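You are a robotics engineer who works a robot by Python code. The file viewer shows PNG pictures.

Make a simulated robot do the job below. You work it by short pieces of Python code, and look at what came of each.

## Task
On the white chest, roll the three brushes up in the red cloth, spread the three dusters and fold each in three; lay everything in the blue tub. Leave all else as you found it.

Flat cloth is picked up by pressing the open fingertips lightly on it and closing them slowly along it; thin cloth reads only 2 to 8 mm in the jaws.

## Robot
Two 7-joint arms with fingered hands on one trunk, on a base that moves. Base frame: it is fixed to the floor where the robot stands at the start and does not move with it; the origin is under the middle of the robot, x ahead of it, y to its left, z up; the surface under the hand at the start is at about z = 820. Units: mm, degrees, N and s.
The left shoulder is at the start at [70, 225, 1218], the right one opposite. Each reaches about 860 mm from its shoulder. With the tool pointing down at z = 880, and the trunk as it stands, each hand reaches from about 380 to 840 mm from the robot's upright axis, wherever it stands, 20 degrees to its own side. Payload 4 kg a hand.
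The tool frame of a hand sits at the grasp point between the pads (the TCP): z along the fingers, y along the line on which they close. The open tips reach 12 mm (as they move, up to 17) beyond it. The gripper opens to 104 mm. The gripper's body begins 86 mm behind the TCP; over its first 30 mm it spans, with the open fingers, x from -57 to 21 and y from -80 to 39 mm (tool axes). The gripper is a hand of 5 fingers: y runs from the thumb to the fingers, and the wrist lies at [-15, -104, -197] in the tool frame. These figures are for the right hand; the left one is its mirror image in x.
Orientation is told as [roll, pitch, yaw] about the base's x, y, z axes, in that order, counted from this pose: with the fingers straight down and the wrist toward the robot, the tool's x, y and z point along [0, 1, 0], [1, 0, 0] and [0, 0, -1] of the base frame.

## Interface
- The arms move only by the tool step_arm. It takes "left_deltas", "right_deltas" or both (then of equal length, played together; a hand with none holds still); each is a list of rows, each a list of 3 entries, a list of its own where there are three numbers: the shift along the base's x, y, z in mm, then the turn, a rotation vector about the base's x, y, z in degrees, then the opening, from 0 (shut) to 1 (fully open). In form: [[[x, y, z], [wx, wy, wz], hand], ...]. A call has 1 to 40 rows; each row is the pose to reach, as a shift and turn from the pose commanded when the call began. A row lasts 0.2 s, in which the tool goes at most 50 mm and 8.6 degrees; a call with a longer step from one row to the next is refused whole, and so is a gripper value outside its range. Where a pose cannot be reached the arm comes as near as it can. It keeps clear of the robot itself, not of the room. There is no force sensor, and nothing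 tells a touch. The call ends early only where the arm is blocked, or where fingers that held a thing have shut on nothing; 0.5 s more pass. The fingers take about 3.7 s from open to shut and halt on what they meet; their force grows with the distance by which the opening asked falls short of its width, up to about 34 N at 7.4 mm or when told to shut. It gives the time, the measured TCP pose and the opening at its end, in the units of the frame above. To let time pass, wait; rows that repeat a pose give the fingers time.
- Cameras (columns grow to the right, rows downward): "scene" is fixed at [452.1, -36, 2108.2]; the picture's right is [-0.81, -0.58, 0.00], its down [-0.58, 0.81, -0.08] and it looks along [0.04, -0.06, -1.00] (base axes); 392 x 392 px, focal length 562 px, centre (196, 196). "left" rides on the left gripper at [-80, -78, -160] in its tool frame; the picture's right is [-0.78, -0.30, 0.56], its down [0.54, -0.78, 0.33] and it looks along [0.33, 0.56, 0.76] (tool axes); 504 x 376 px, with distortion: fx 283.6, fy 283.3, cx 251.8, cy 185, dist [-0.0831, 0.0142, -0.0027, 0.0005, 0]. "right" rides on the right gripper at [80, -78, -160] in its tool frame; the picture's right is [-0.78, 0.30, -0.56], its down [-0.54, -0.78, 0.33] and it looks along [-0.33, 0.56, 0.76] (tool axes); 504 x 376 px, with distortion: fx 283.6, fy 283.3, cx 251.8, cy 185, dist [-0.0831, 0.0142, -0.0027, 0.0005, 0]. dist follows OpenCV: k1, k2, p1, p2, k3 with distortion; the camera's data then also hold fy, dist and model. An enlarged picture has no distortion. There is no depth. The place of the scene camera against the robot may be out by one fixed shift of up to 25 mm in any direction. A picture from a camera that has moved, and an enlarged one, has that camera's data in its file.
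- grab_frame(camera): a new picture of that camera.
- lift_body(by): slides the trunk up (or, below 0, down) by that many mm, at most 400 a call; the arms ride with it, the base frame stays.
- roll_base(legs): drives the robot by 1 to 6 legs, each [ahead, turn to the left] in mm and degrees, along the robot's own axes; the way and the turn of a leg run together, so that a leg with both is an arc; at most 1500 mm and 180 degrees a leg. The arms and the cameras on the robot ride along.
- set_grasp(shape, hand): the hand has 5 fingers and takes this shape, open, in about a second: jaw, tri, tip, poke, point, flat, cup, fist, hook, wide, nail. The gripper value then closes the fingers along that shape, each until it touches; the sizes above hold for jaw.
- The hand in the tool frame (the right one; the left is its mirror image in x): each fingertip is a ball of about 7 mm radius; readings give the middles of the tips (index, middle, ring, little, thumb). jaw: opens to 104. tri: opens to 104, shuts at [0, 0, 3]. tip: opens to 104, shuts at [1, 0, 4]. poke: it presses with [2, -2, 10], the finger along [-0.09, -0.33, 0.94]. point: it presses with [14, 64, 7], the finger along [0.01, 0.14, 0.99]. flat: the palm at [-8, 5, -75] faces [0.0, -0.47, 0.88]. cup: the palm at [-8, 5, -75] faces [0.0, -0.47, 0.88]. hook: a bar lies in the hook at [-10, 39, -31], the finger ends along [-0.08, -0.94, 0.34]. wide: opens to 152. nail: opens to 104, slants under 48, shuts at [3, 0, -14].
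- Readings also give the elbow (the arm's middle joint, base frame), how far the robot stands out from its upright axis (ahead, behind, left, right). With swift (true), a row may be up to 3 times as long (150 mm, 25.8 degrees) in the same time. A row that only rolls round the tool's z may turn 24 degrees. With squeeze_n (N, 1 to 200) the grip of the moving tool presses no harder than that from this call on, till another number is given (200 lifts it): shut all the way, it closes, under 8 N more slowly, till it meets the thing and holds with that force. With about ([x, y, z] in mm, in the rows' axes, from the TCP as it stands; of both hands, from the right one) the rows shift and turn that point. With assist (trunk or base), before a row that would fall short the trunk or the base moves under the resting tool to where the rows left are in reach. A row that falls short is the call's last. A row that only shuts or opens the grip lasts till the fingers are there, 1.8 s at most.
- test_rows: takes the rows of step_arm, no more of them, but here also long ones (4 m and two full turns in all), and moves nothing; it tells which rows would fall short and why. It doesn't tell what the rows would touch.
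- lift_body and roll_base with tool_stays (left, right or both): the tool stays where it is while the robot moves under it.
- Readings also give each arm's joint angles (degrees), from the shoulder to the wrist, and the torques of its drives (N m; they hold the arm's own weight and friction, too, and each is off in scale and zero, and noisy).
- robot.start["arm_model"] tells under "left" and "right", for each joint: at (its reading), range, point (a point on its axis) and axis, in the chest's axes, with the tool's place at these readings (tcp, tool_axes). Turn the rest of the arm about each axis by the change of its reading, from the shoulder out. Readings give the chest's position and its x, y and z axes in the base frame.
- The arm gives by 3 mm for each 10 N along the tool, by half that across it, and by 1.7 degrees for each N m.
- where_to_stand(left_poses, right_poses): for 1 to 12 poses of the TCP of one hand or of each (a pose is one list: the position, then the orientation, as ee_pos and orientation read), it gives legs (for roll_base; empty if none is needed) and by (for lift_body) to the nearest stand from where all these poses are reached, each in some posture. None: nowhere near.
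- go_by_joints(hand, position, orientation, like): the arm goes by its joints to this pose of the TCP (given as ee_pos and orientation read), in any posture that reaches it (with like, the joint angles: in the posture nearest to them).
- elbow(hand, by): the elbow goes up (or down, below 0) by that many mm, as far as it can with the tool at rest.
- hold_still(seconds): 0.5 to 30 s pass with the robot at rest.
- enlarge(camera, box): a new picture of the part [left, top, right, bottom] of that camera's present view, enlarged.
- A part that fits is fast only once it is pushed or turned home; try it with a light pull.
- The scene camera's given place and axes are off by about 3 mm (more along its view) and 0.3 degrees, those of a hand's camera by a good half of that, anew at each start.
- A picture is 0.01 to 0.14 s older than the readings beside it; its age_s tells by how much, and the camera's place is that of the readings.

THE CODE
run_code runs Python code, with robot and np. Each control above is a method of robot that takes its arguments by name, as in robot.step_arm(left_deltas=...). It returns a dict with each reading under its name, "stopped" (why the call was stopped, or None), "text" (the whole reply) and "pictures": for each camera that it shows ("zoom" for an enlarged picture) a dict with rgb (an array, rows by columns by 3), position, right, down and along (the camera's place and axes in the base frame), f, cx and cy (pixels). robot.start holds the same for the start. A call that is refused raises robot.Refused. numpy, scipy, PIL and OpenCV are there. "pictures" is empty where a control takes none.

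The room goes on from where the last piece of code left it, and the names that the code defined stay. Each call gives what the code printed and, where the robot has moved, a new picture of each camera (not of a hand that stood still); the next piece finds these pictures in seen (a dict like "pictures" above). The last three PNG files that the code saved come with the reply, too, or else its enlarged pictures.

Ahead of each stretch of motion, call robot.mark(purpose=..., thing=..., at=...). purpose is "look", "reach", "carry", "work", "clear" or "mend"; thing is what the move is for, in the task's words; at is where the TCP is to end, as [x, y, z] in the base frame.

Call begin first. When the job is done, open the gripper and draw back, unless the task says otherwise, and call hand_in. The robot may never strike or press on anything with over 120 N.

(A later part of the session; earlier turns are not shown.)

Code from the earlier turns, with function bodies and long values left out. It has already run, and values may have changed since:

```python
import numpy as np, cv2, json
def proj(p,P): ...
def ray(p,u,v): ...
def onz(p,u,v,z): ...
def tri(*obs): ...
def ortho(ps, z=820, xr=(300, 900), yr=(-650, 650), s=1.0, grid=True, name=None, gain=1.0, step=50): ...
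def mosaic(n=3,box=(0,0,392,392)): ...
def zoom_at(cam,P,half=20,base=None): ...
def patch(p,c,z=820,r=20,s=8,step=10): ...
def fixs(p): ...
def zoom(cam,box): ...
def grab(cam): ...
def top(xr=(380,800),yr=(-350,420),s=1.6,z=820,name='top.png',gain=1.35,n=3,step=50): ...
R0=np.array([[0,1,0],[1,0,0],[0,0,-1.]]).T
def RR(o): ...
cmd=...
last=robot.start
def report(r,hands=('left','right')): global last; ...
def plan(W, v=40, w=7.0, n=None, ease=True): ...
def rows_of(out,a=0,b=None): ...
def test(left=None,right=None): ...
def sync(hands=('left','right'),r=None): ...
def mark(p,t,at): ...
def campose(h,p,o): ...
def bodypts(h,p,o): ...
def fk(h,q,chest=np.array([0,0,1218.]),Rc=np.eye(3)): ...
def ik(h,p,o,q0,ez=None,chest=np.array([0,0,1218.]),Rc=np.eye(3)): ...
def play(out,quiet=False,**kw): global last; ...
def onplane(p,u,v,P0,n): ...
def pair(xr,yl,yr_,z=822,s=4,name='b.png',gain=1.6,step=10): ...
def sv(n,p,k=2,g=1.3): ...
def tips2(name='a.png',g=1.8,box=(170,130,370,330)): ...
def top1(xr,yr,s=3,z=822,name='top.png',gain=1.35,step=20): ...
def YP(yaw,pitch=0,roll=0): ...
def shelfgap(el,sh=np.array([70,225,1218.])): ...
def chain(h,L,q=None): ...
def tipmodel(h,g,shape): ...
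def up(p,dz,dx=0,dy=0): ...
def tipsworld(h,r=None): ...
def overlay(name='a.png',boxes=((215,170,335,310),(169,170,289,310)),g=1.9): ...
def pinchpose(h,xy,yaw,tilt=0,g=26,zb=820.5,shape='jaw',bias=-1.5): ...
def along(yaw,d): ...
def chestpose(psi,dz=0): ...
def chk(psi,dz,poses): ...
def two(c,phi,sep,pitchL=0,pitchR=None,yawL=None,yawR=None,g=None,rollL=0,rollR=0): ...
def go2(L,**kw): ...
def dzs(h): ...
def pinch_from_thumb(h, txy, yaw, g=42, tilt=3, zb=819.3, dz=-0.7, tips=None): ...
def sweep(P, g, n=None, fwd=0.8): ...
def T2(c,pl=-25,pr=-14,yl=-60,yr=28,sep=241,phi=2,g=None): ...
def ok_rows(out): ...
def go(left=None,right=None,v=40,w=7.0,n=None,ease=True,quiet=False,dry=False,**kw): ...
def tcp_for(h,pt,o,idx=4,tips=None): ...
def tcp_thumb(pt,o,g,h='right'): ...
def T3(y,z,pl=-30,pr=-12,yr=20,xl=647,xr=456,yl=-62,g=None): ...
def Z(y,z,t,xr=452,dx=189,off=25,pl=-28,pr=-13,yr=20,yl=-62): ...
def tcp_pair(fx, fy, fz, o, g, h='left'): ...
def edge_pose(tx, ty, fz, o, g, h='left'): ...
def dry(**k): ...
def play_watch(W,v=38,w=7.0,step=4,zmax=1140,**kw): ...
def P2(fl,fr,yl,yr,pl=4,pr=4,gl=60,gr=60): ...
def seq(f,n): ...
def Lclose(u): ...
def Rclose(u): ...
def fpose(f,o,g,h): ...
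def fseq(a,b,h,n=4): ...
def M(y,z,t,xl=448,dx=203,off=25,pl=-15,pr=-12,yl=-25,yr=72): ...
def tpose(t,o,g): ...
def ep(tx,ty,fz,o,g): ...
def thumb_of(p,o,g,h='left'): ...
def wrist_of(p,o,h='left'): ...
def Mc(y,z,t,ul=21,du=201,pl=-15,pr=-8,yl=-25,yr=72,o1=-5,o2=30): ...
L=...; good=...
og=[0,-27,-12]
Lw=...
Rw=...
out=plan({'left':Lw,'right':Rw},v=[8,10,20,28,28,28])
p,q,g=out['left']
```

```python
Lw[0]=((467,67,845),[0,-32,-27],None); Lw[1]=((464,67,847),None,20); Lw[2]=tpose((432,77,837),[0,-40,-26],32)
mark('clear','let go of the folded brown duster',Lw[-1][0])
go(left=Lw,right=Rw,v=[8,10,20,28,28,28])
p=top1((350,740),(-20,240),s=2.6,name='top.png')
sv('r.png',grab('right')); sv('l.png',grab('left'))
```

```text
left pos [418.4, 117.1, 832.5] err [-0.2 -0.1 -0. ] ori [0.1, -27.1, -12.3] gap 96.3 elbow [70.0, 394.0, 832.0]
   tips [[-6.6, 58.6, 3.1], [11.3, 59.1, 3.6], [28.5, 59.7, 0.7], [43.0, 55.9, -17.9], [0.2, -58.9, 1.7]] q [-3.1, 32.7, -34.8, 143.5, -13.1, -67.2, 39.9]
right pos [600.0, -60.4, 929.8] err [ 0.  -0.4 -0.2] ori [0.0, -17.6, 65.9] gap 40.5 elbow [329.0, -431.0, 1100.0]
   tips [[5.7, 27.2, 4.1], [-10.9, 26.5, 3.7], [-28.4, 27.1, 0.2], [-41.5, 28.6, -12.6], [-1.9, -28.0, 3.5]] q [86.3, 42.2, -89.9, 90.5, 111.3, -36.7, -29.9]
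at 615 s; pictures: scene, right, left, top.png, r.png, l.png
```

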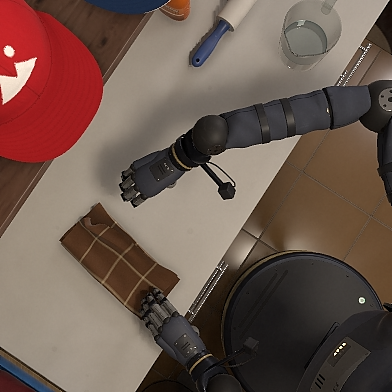

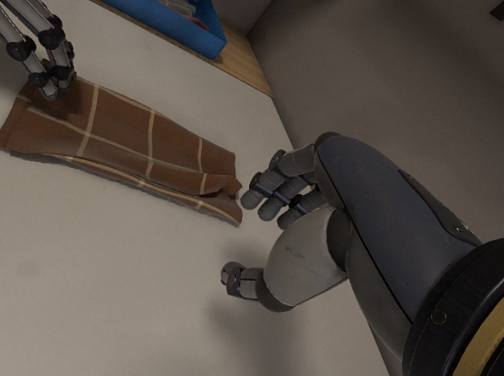

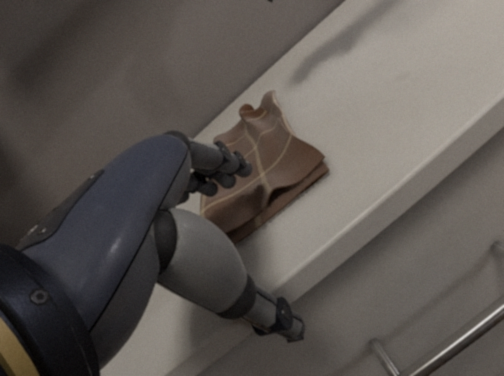

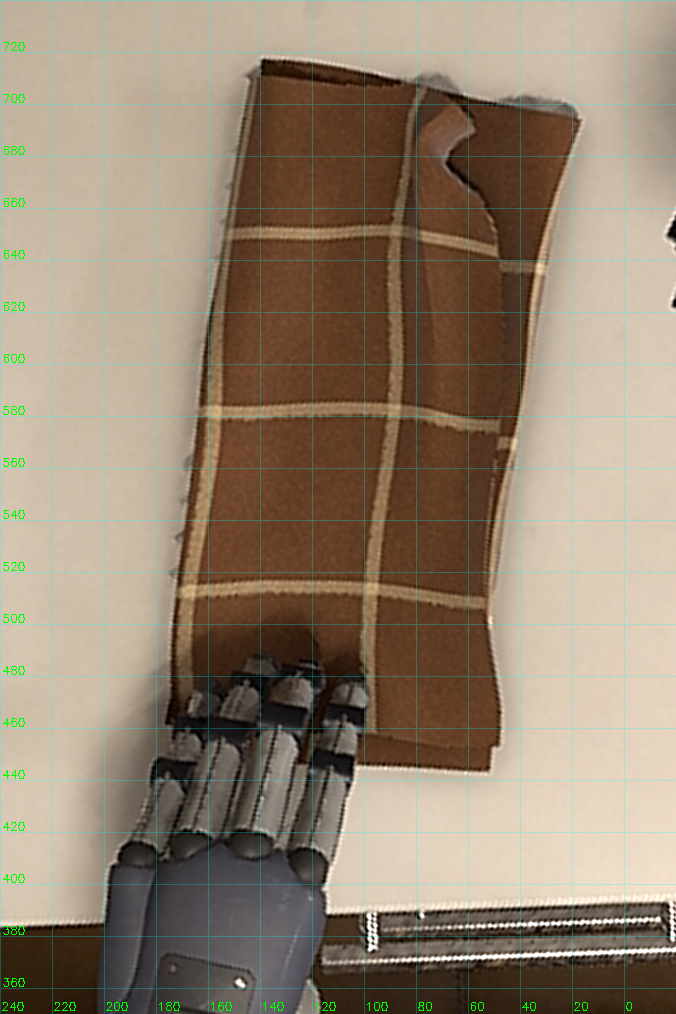

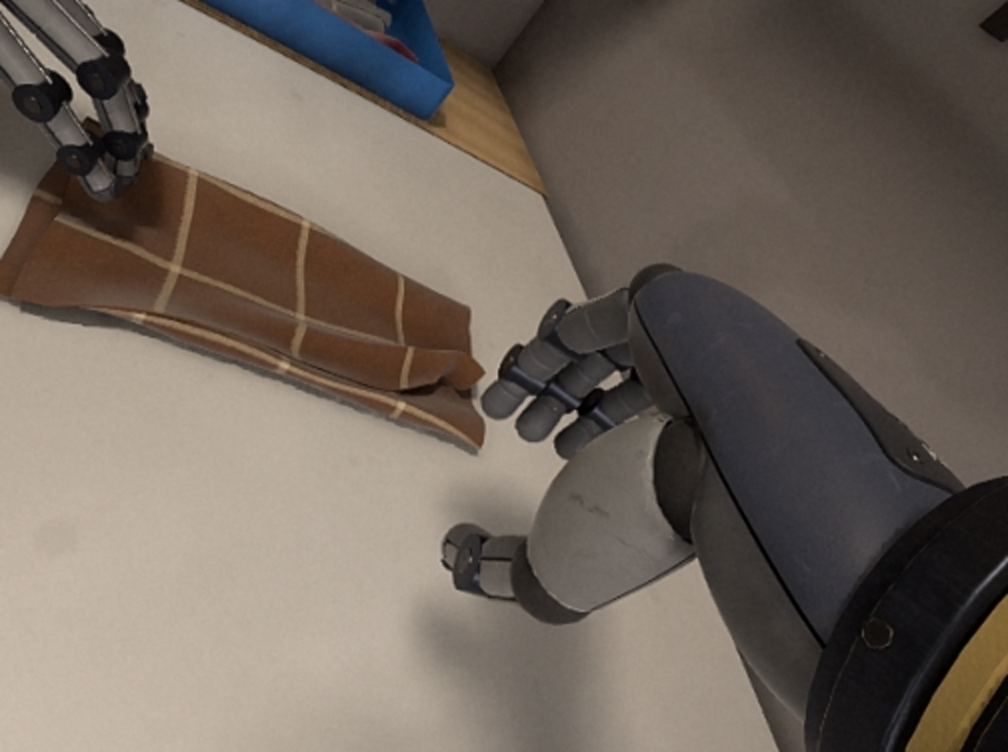

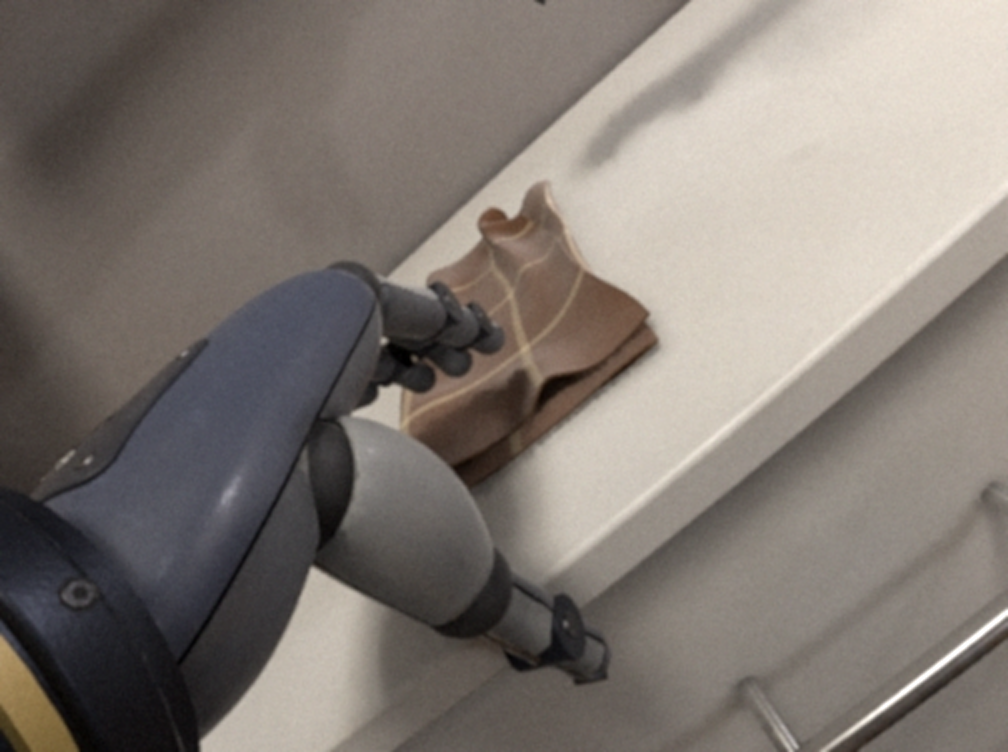

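```python
o0=[0,-21,-12]
Wp=[ep(368.5,129,842,[0,-24,-12],104),ep(369,129,830.6,o0,104)]
W=seq(lambda u: ep(369,129-16*u,829.8,[0,-21-15*u,-12],104-74*u),10)
print([ (thumb_of(*w).round(),round(np.linalg.norm(wrist_of(w[0],w[1])-[70,225,1116]))) for w in Wp+W[::3]])
mark('reach','folded brown duster: near end',Wp[-1][0])
go(left=Wp,v=12)
print(tipsworld('left').round(1))
mark('work','slide the folded brown duster to the edge and grip it',W[-1][0])
go(left=W,n=19,squeeze_n=26)
print(tipsworld('left').round(1))
p=top1((330,740),(-20,240),s=2.4,name='top.png')
sv('l.png',zoom('left',(160,130,400,310)),g=1.6)
```

```text
[(array([368., 129., 795.]), 247), (array([369., 129., 789.]), 254), (array([369., 127., 788.]), 251), (array([369., 123., 790.]), 245), (array([369., 118., 796.]), 241), (array([369., 113., 804.]), 240)]
left pos [422.2, 117.5, 813.3] err [ 0.  -0.2  0.3] ori [0.2, -21.1, -12.3] gap 96.3 elbow [86.0, 389.0, 830.0]
   tips [[-6.6, 58.6, 3.1], [11.3, 59.1, 3.6], [28.5, 59.7, 0.7], [43.0, 55.9, -17.9], [0.2, -58.9, 1.7]] q [0.2, 31.8, -34.9, 140.7, -7.1, -71.9, 38.1]
[[475.3  99.2 831.5]
 [479.7 116.5 831.3]
 [482.9 133.4 834.2]
 [476.  149.7 850.3]
 [369.2 129.3 790.5]]
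left pos [385.3, 109.6, 820.0] err [0.3 0.  0.2] ori [-0.1, -35.7, -12.1] gap 32.0 elbow [-7.0, 391.0, 841.0]
   tips [[-6.7, 24.3, 3.9], [11.1, 23.7, 4.3], [27.1, 23.6, 0.2], [42.6, 25.4, -12.5], [-0.5, -22.0, 2.8]] q [-18.6, 32.3, -35.6, 143.3, -34.2, -50.9, 47.7]
[[405.4  98.4 831. ]
 [408.9 115.9 830.3]
 [409.9 132.  833.6]
 [407.3 148.5 844.9]
 [369.3 112.5 804.9]]
at 622 s; pictures: scene, left, top.png, l.png
```

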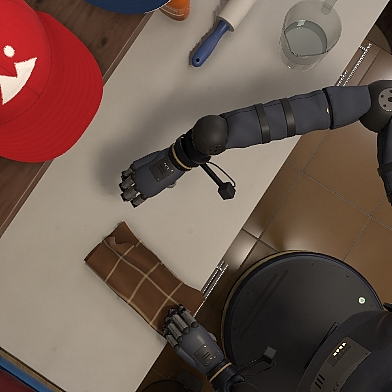

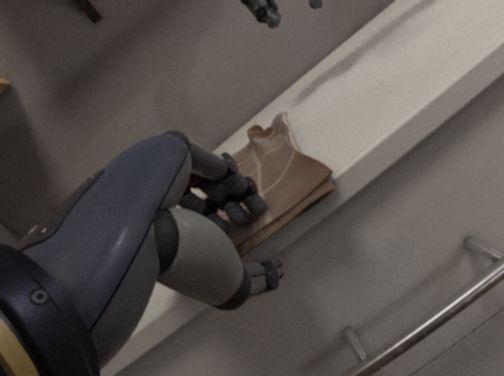

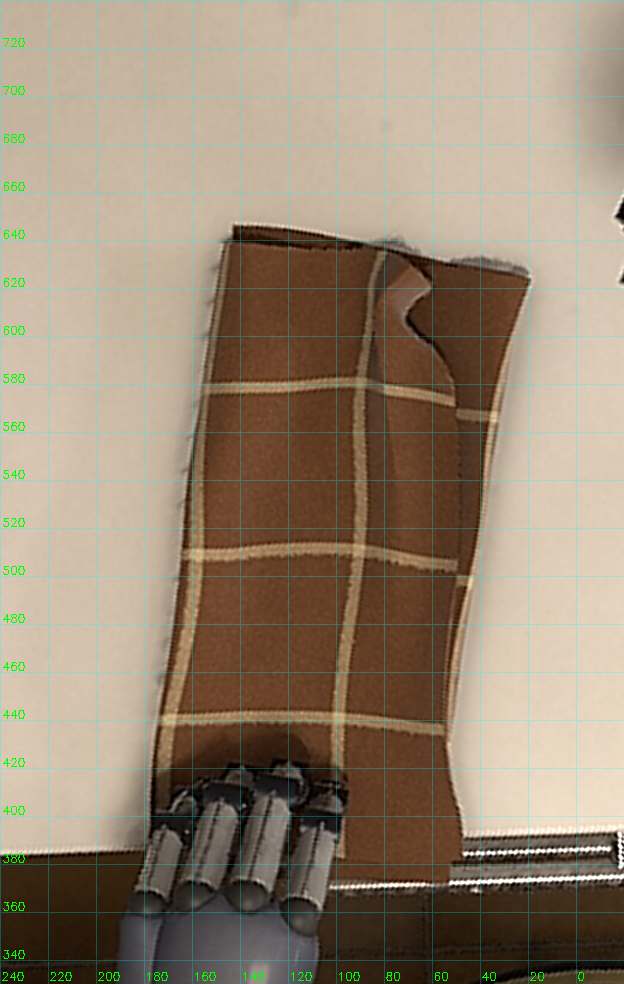

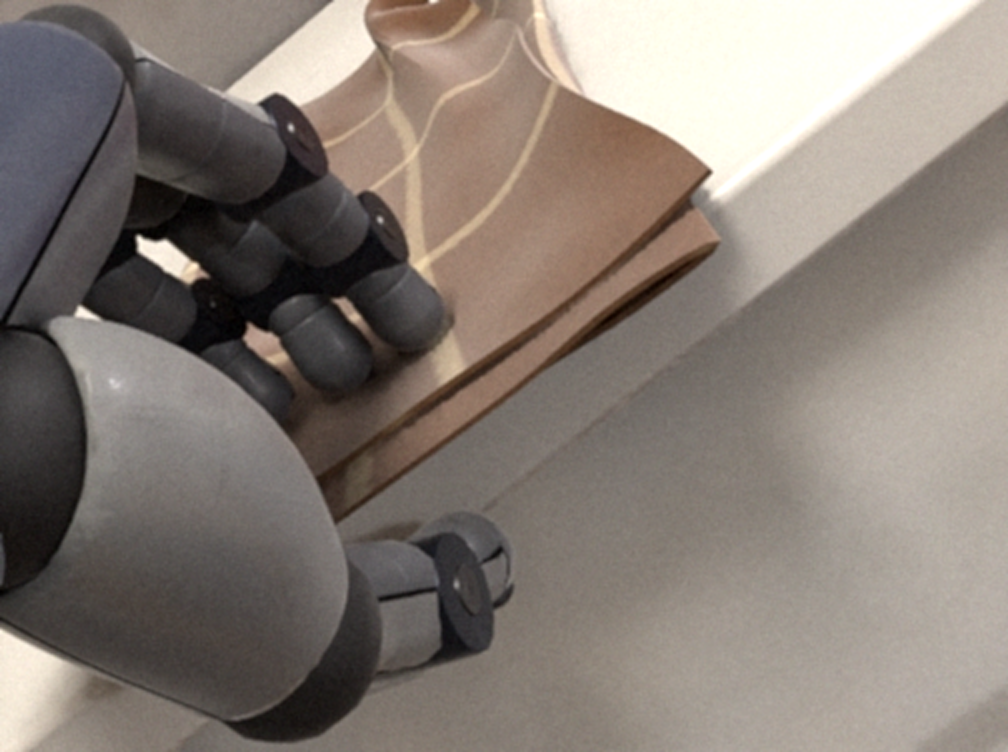

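```python
o5=[0,-46,-12]
W=[ep(365,113,829.8,[0,-40,-12],23),ep(367,112,830.5,o5,8),(edge_pose(368,112,833,o5,3),o5,0)]
print([ (thumb_of(*w).round(),round(np.linalg.norm(wrist_of(w[0],w[1])-[70,225,1116]))) for w in W])
mark('work','grip the folded brown duster at its near end',W[-1][0])
go(left=W,n=11,squeeze_n=16)
print(tipsworld('left').round(1))
sv('l.png',zoom('left',(160,130,400,310)),g=1.6)
```

```text
[(array([365., 113., 806.]), 244), (array([367., 112., 815.]), 254), (array([369., 112., 822.]), 250)]
left pos [372.0, 111.1, 829.5] err [-0.  -0.   0.1] ori [0.0, -45.9, -12.3] gap 9.5 elbow [-60.0, 382.0, 856.0]
   tips [[-4.7, 11.1, 3.4], [11.4, 10.6, 3.1], [27.9, 8.1, -0.4], [42.6, 10.2, -12.1], [-0.2, -3.4, -0.2]] q [-29.6, 30.2, -31.9, 141.3, -55.5, -35.6, 61.0]
[[380.9 104.3 835.1]
 [383.8 120.2 835. ]
 [383.2 137.2 835.6]
 [379.5 153.1 845.2]
 [369.5 111.4 827.2]]
at 626 s; pictures: scene, left, l.png
```

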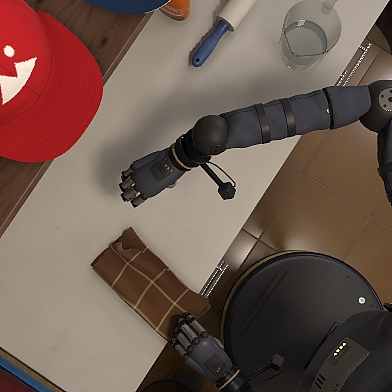

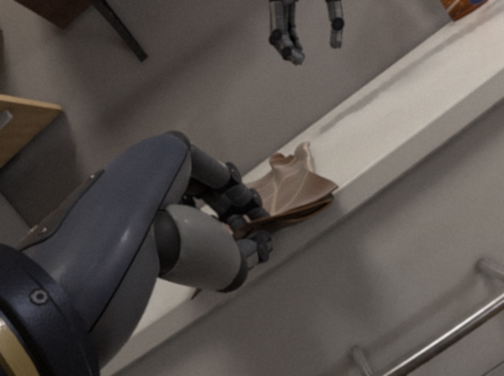

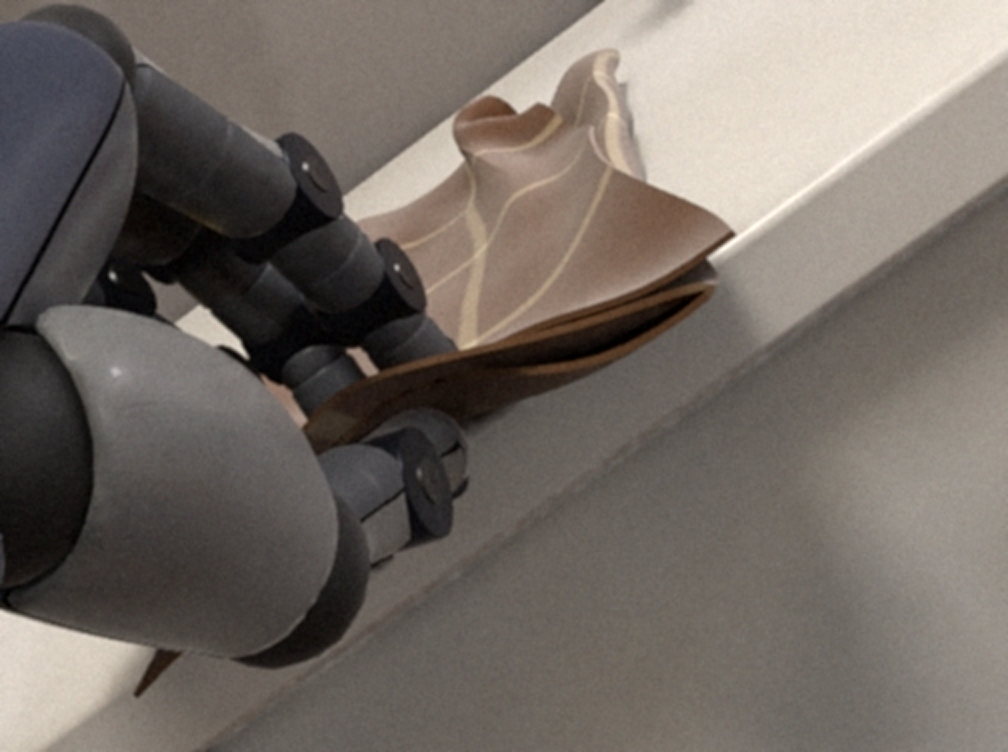

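```python
Wc=[((400,111,852),[0,-48,-12],None),((520,110,960),[0,-55,-14],None),((590,130,1080),[0,-66,-12],None),((575,250,1116),[0,-70,-5],None)]
mark('carry','folded brown duster to the blue tub',Wc[-1][0])
go(left=Wc,v=[16,28,30,28])
sv('r.png',grab('right')); sv('l.png',grab('left'))
```

```text
left pos [574.5, 250.0, 1116.3] err [-0.5  0.   0.3] ori [0.3, -70.2, -5.3] gap 9.4 elbow [172.0, 454.0, 901.0]
   tips [[-5.9, 11.8, 3.0], [10.9, 9.9, 2.9], [26.7, 6.3, 0.1], [41.3, 8.5, -12.2], [-1.1, -3.9, -0.6]] q [20.9, 44.6, -11.1, 132.7, -7.6, -41.9, 51.7]
at 634 s; pictures: scene, left, r.png, l.png
```

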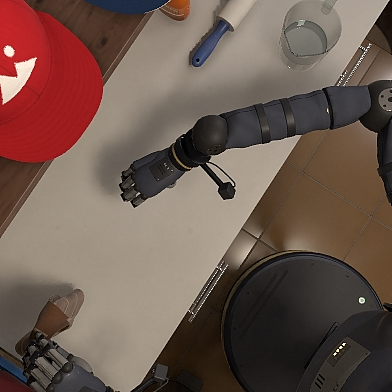

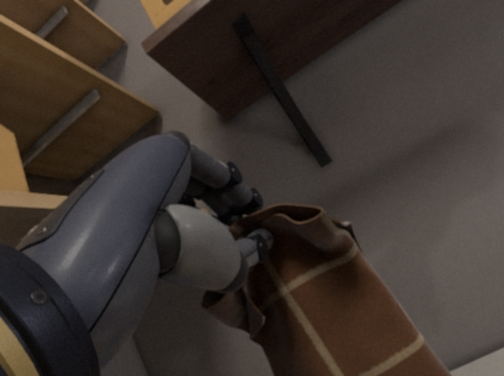

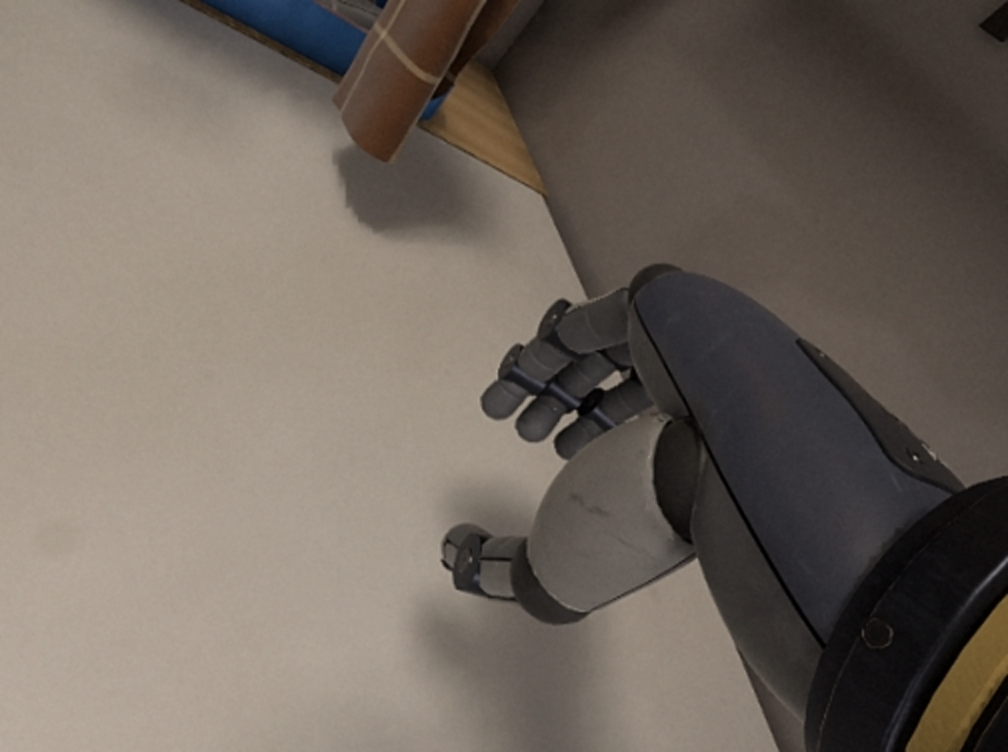

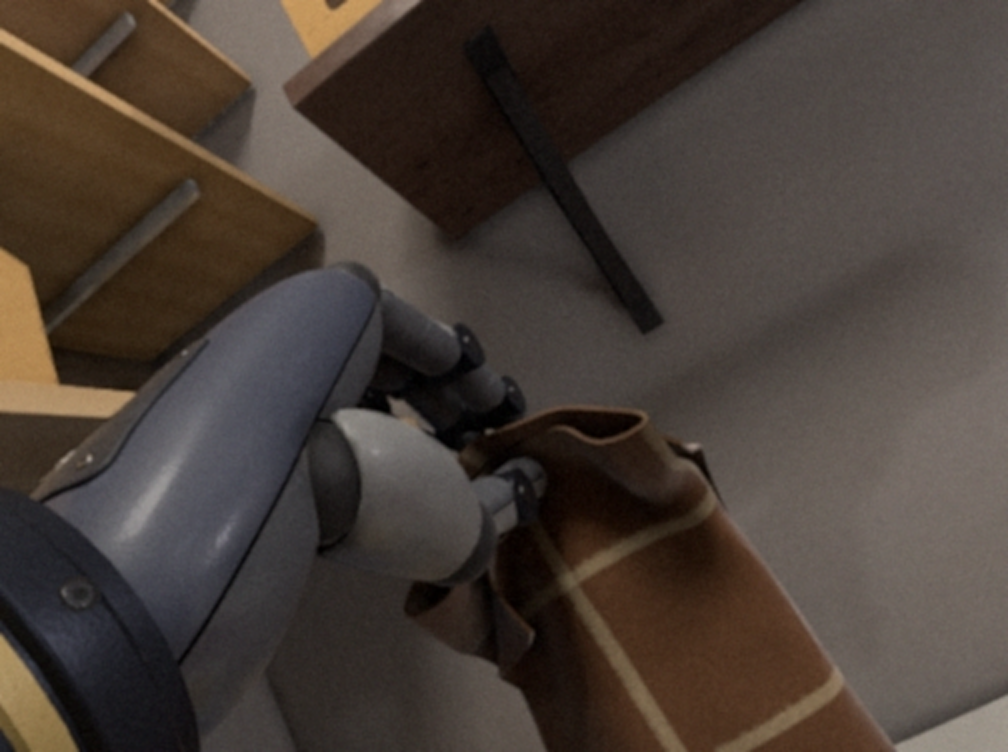

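```python
ps=zoom('scene',(10,270,110,370)); sv('s.png',ps,g=1.5)
pr=zoom('right',(140,0,280,105)); sv('r.png',pr,g=1.6)
```

```text
at 636 s; pictures: s.png, r.png
```

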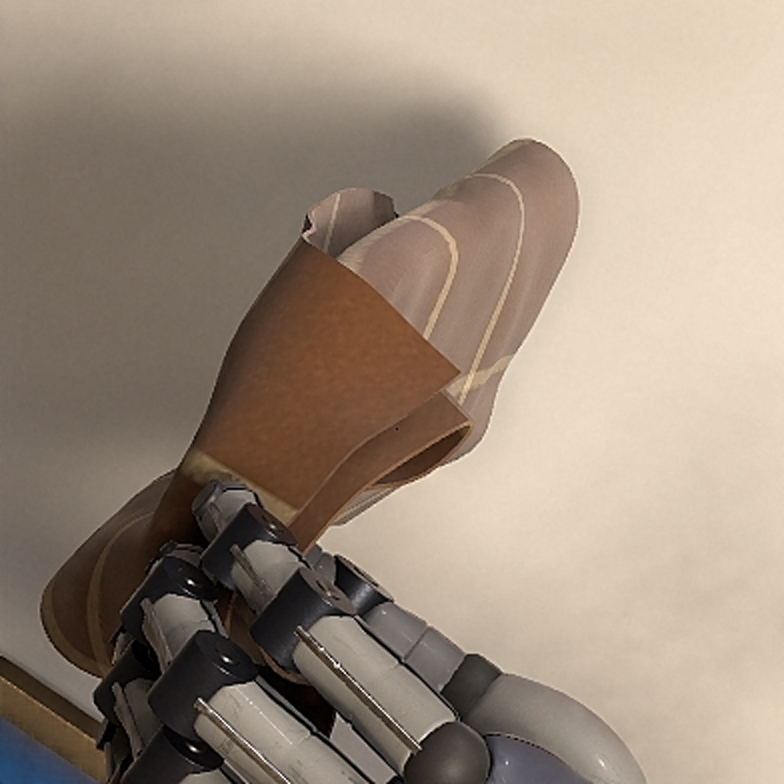

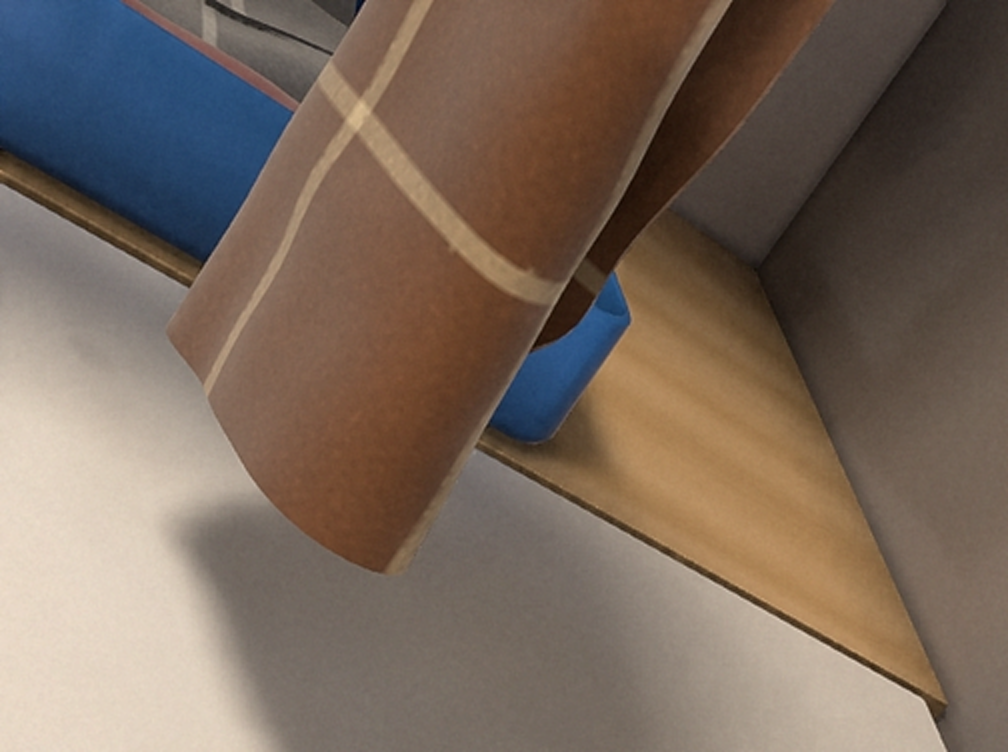

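```python
print(ps['rgb'].shape,pr['rgb'].shape)
print(tri((ps,535/2,140/2),(pr,395/2,572/2)))
print(tri((ps,520/2,352/2),(pr,207/2,393/2)))
for z in (870,890): print(onz(ps,535/2,140/2,z),onz(ps,45/2,610/2,z),onz(ps,345/2,190/2,z))
Wu=[((590,400,1124),[0,-72,-3],None),((630,565,1122),[0,-70,-3],None),((668,606,1096),[0,-63,-4],None)]
print(chk(0,-100,{'left':[(a[0],a[1]) for a in Wu]}))
go(left=Wu,v=22,dry=True)
```

```text
(392, 392, 3) (376, 504, 3)
(array([610.78685852, 187.67426895, 887.82942492]), [0.4, 0.4])
(array([580.90542077, 238.435326  , 876.74596716]), [0.9, 0.9])
[613.3077438  190.90631603 870.        ] [647.0091711  371.13989622 870.        ] [647.86828577 232.2393363  870.        ]
[610.90866063 187.12198885 890.        ] [644.06084693 364.41825514 890.        ] [644.90596038 227.78139405 890.        ]
[('l', [5, 57, 11, 118, 3, -18, 56], 0.0, [105, 505, 946]), ('l', [12, 73, 2, 84, 8, 10, 66], 0.0, [110, 541, 1028]), ('l', [43, 73, -29, 66, -11, 19, 87], 0.0, [154, 538, 1053])]
ok
at 636 s; pictures: scene
```

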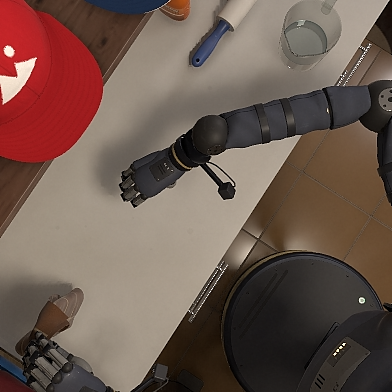

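```python
Wu=[((590,400,1124),[0,-72,-3],None),((626,555,1122),[0,-70,-3],None),((656,596,1098),[0,-63,-4],None)]
mark('carry','folded brown duster to the blue tub',Wu[-1][0])
go(left=Wu,v=[24,22,14])
sv('r.png',zoom('right',(60,0,280,165)),g=1.6); sv('l.png',grab('left'))
```

```text
left pos [656.1, 595.8, 1098.1] err [ 0.1 -0.2  0.1] ori [-0.3, -63.0, -3.6] gap 9.2 elbow [136.0, 545.0, 1067.0]
   tips [[-5.9, 11.8, 3.0], [10.9, 9.9, 2.9], [26.7, 6.3, 0.1], [41.3, 8.5, -12.2], [-1.1, -3.9, -0.6]] q [42.3, 77.6, -33.6, 71.7, 4.5, 15.6, 76.0]
at 642 s; pictures: scene, left, r.png, l.png
```

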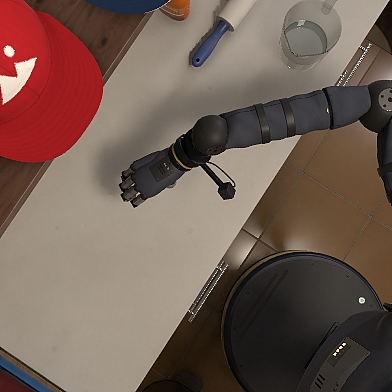

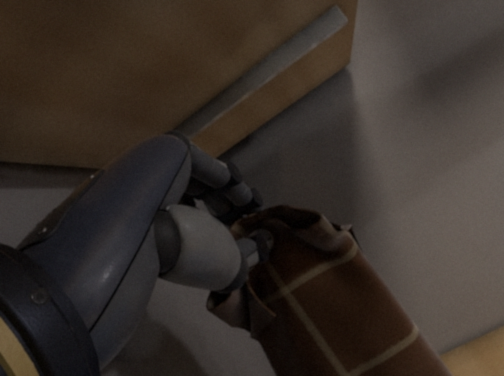

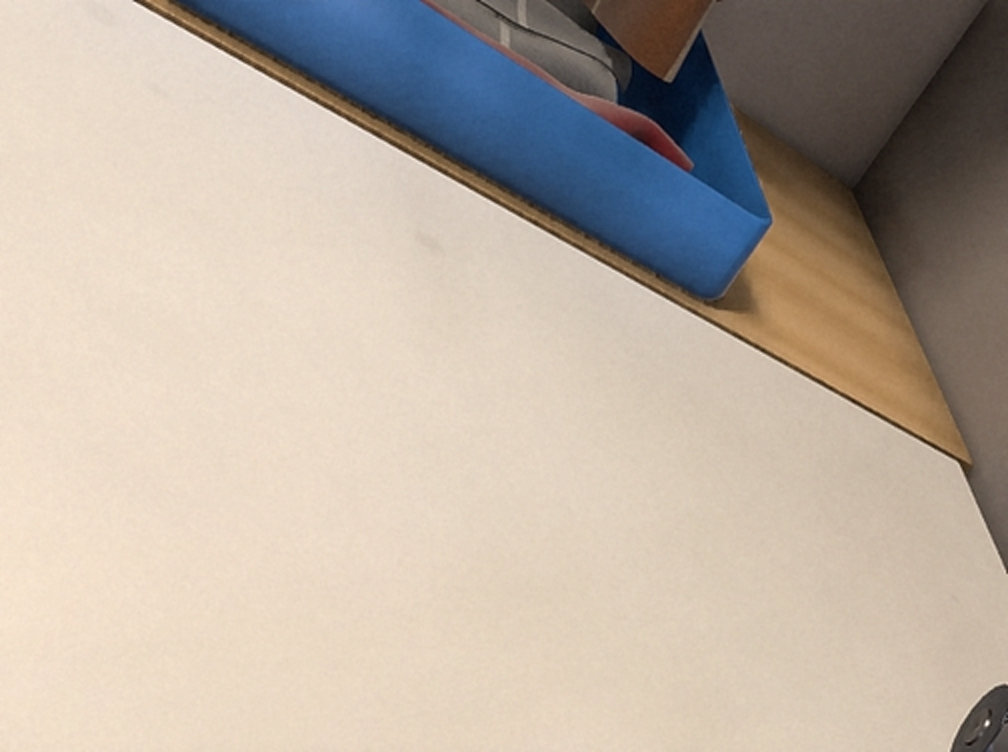

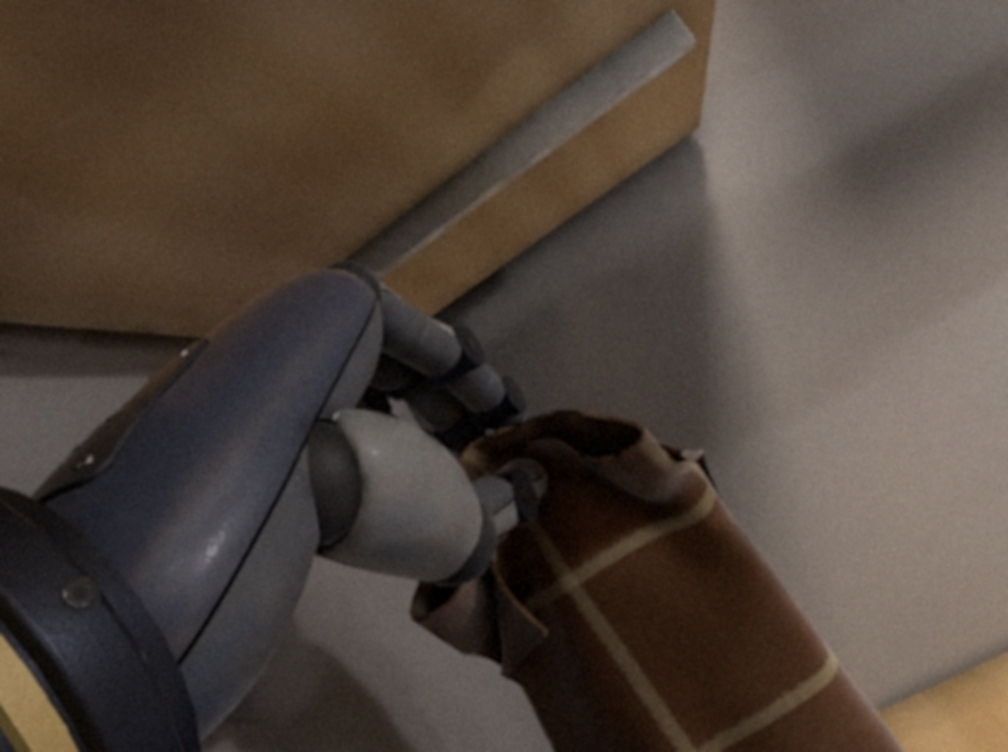

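```python
Wl=[((640,597,1070),[0,-57,-5],None),((532,597,947),[0,-38,-6],None),((477,595,896),[0,-31,-7],None),((450,593,866),[0,-27,-7],None)]
print(chk(0,-100,{'left':[(a[0],a[1]) for a in Wl]}))
mark('carry','lay the folded brown duster in the blue tub',Wl[-1][0])
go(left=Wl,v=[14,22,18,12])
sv('r.png',zoom('right',(60,0,280,165)),g=1.6); sv('l.png',grab('left'),g=1.7)
```

```text
[('l', [41, 82, -38, 74, 3, 17, 81], 0.0, [120, 550, 1085]), ('l', [44, 99, -66, 87, 26, 18, 67], 0.0, [52, 554, 1148]), ('l', [44, 104, -76, 92, 29, 20, 62], 0.0, [32, 550, 1164]), ('l', [44, 105, -80, 93, 31, 20, 59], 0.0, [26, 549, 1168])]
['stopped in row 15 (left hand): the arm was blocked; the commanded pose is now the measured one']
left pos [502.7, 592.2, 902.3] err [52.7 -0.8 36.3] ori [-0.9, -34.6, -6.4] gap 9.2 elbow [53.0, 552.0, 1163.0]
   tips [[-5.9, 11.8, 3.0], [11.2, 10.0, 1.5], [26.7, 6.3, 0.1], [41.3, 8.5, -12.2], [-1.1, -3.9, -0.6]] q [30.1, 101.3, -62.7, 89.0, 42.6, 22.4, 51.7]
Traceback (most recent call last):
  File "code205", line 4, in <module>
    go(left=Wl,v=[14,22,18,12])
    ~~^^^^^^^^^^^^^^^^^^^^^^^^^
  File "code96", line 12, in go
    return play(out,quiet,**kw)
  File "code21", line 11, in play
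    r2=dict(r); r2['stopped']=None; report(r2,list(out)); sync(list(out),r); raise RuntimeError('stopped')
                                                                             ^^^^^^^^^^^^^^^^^^^^^^^^^^^^^
RuntimeError: stopped
at 647 s; pictures: scene, left
```

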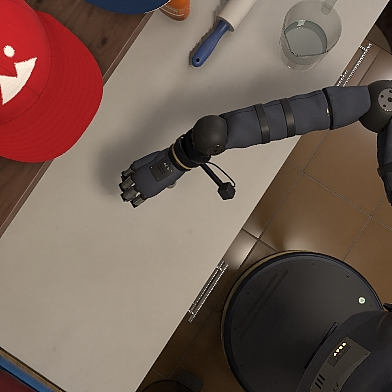

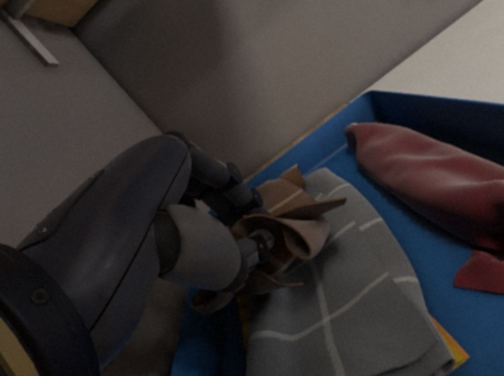

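```python
print(last['text'][:1200])
mark('mend','lower the left elbow from the wall shelf',cmd['left']['p'])
r=robot.elbow(hand='left',by=-130); report(r,['left']); sync(['left'],r)
print(r['text'][:400])
Wl=[((477,594,889),[0,-33,-7],None),((450,593,866),[0,-31,-7],None)]
print(chk(0,-100,{'left':[(a[0],a[1]) for a in Wl]}))
print(robot.start['arm_model']['left'])
```

```text
clock: 646.5
left_ee_pos: [502.7, 592.2, 902.3]
left_orientation: [-0.9, -34.6, -6.4]
left_finger_gap: 9.2
left_shape: jaw
left_fingertips: [[-5.9, 11.8, 3.0], [11.2, 10.0, 1.5], [26.7, 6.3, 0.1], [41.3, 8.5, -12.2], [-1.1, -3.9, -0.6]]
left_joint angles: [30.1, 101.3, -62.7, 89.0, 42.6, 22.4, 51.7]
left_joint torques: [7.25, 14.92, 6.82, -1.32, 0.41, 0.86, -0.04]
left_elbow: [53.0, 552.0, 1163.0]
right_ee_pos: [599.9, -60.6, 929.4]
right_orientation: [0.0, -17.6, 65.9]
right_finger_gap: 40.5
right_shape: jaw
right_fingertips: [[5.7, 27.2, 4.1], [-10.9, 26.5, 3.7], [-28.4, 27.1, 0.2], [-41.5, 28.6, -12.6], [-1.9, -28.0, 3.5]]
right_joint angles: [86.2, 42.2, -89.9, 90.5, 111.2, -36.6, -30.0]
right_joint torques: [20.22, 0.61, 10.66, 0.03, 0.44, 0.47, 0.0]
right_elbow: [329.0, -431.0, 1100.0]
left joints allow a turn about the tool's z of: [300.0, -10.0]
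trunk travel left (down, up): [-612.0, 328.0]
robot x, y, heading: [2.1, 2.6, -0.0]
stands out: [660.0, 270.0, 690.0, 500.0]
chest position: [0.0, 0.0, 1117.0]
chest axes: [[1.0, 0.0028, 0.0001], [-0.0028, 1.0, 0.0], [-0.0001, 0.0, 1.0]]
stopped in row 15 (left hand): the arm was blocked; the commanded pose is now the measured one
left pos [502.8, 592.4, 902.3] err [0.1 0.2 0. ] ori [-0.9, -34.6, -6.4] gap 9.2 elbow [13.0, 544.0, 1050.0]
   tips [[-5.9, 11.8, 3.0], [11.2, 10.0, 1.5], [26.7, 6.3, 0.1], [41.3, 8.5, -12.2], [-1.1, -3.9, -0.6]] q [131.3, 107.4, -137.4, 88.9, -42.3, 22.4, 117.2]
clock: 649.9
left_ee_pos: [502.8, 592.4, 902.3]
left_orientation: [-0.9, -34.6, -6.4]
left_finger_gap: 9.2
left_shape: jaw
left_fingertips: [[-5.9, 11.8, 3.0], [11.2, 10.0, 1.5], [26.7, 6.3, 0.1], [41.3, 8.5, -12.2], [-1.1, -3.9, -0.6]]
left_joint angles: [131.3, 107.4, -137.4, 88.9, -42.3, 22.4, 117.2]
left_joint torques: [5.2, -11.89, 8.03, 1.02, 0.37, -0.42, 0.02]
left_elbow: [13.0, 544.0, 1050
[('l', [127, 111, -133, 91, -46, 24, 118], 0.0, [-7, 538, 1044]), ('l', [124, 115, -132, 93, -47, 25, 117], 0.0, [-27, 531, 1037])]
{'at': [62.89, 37.92, -63.56, 122.04, 39.93, -97.02, 68.76], 'range': [[-66.0, 170.0], [-23.0, 147.0], [-147.0, 147.0], [2.0, 144.0], [-164.0, 164.0], [-115.0, 115.0], [-172.0, 172.0]], 'point': [[69.8, 155.1, 0.1], [69.8, 225.1, 0.1], [139.3, 285.9, -35.5], [315.4, 413.8, -115.6], [355.9, 325.0, -89.0], [401.2, 130.0, -22.8], [434.3, 130.1, -66.7]], 'axis': [[0.0, -1.0, 0.0001], [0.4555, 0.0001, 0.8902], [-0.7022, -0.6146, 0.3594], [-0.1643, -0.3513, -0.9217], [-0.2147, 0.9248, -0.3142], [-0.7439, -0.3632, -0.5609], [-0.6018, -0.0006, 0.7986]], 'slides': [False, False, False, False, False, False, False], 'tcp': [505.7, 115.1, -220.0], 'tool_axes': [[-0.0012, 1.0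, -0.0002], [1.0, 0.0012, 0.0], [0.0, -0.0002, -1.0]]}
at 650 s; pictures: scene
```

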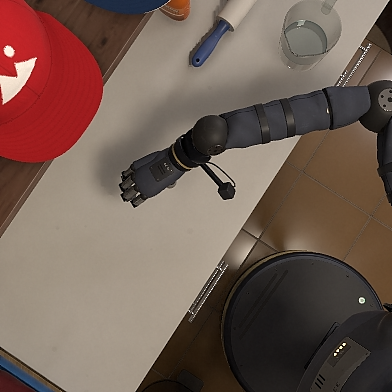

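```python
sv('l.png',zoom('left',(170,110,470,335)),g=2.0); sv('r.png',zoom('right',(60,0,280,165)),g=1.6)
out=plan({'left':Wl},12); r=robot.test_rows(**rows_of(out)); print(r['text']); print({k:v for k,v in r.items() if k not in('text','pictures')})
```

```text
every row is in reach
left fingertips at the last pose, as now bent (base frame): [[461.0, 585.0, 870.0], [460.0, 602.0, 870.0], [459.0, 618.0, 870.0], [456.0, 634.0, 881.0], [446.0, 592.0, 864.0]]
{'stopped': None, 'every row is in reach': '', 'left fingertips at the last pose, as now bent (base frame)': [[461.0, 585.0, 870.0], [460.0, 602.0, 870.0], [459.0, 618.0, 870.0], [456.0, 634.0, 881.0], [446.0, 592.0, 864.0]]}
at 650 s; pictures: scene, l.png, r.png
```

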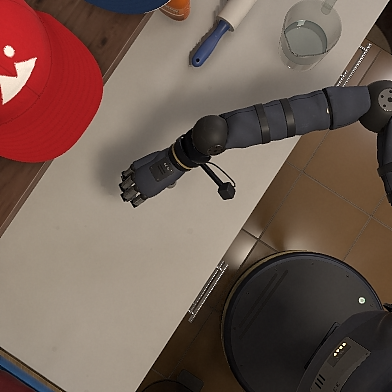

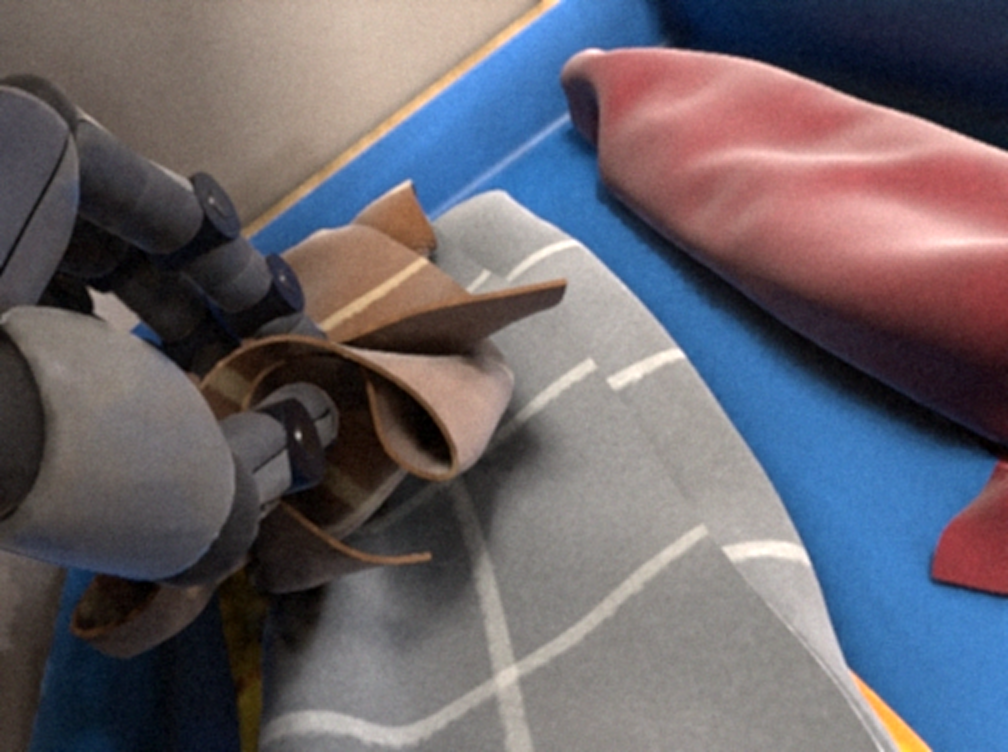

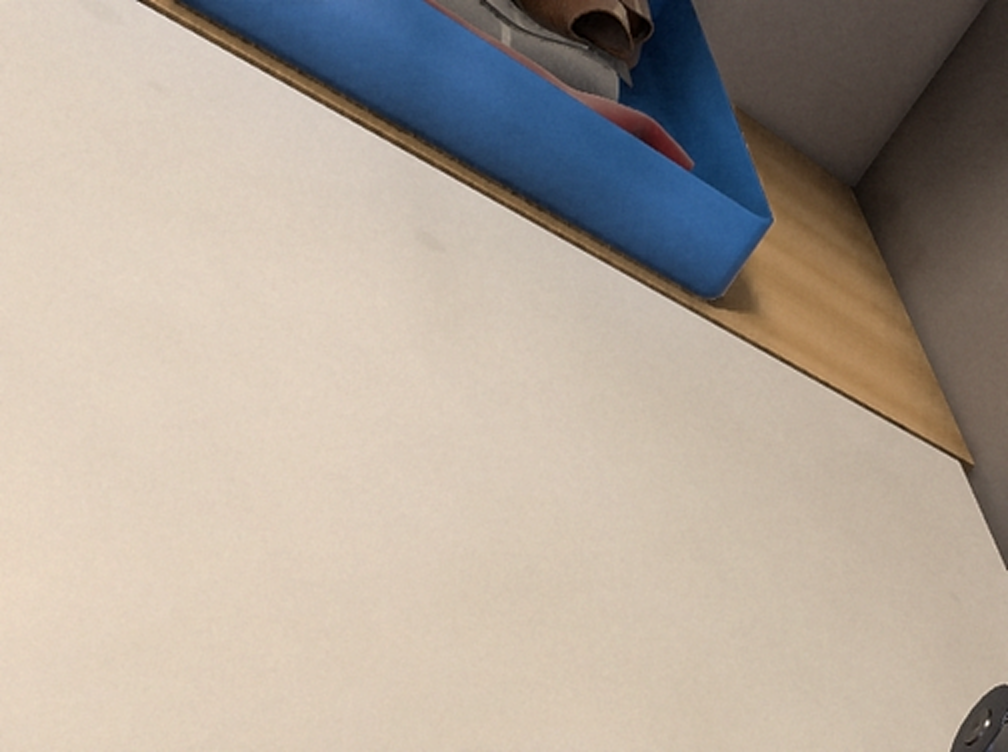

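```python
mark('carry','lay the folded brown duster in the blue tub',Wl[-1][0])
go(left=Wl,v=12)
sv('l.png',zoom('left',(170,110,470,335)),g=2.0); sv('r.png',zoom('right',(100,0,260,120)),g=1.8)
```

```text
left pos [449.6, 593.3, 865.9] err [-0.4  0.3 -0.1] ori [-0.2, -31.0, -6.9] gap 9.2 elbow [-27.0, 531.0, 1036.0]
   tips [[-5.9, 11.8, 3.0], [11.2, 10.0, 1.5], [26.7, 6.3, 0.1], [41.3, 8.5, -12.2], [-1.1, -3.9, -0.6]] q [124.0, 114.7, -131.8, 93.0, -47.2, 25.3, 117.0]
at 652 s; pictures: scene, left, l.png, r.png
```

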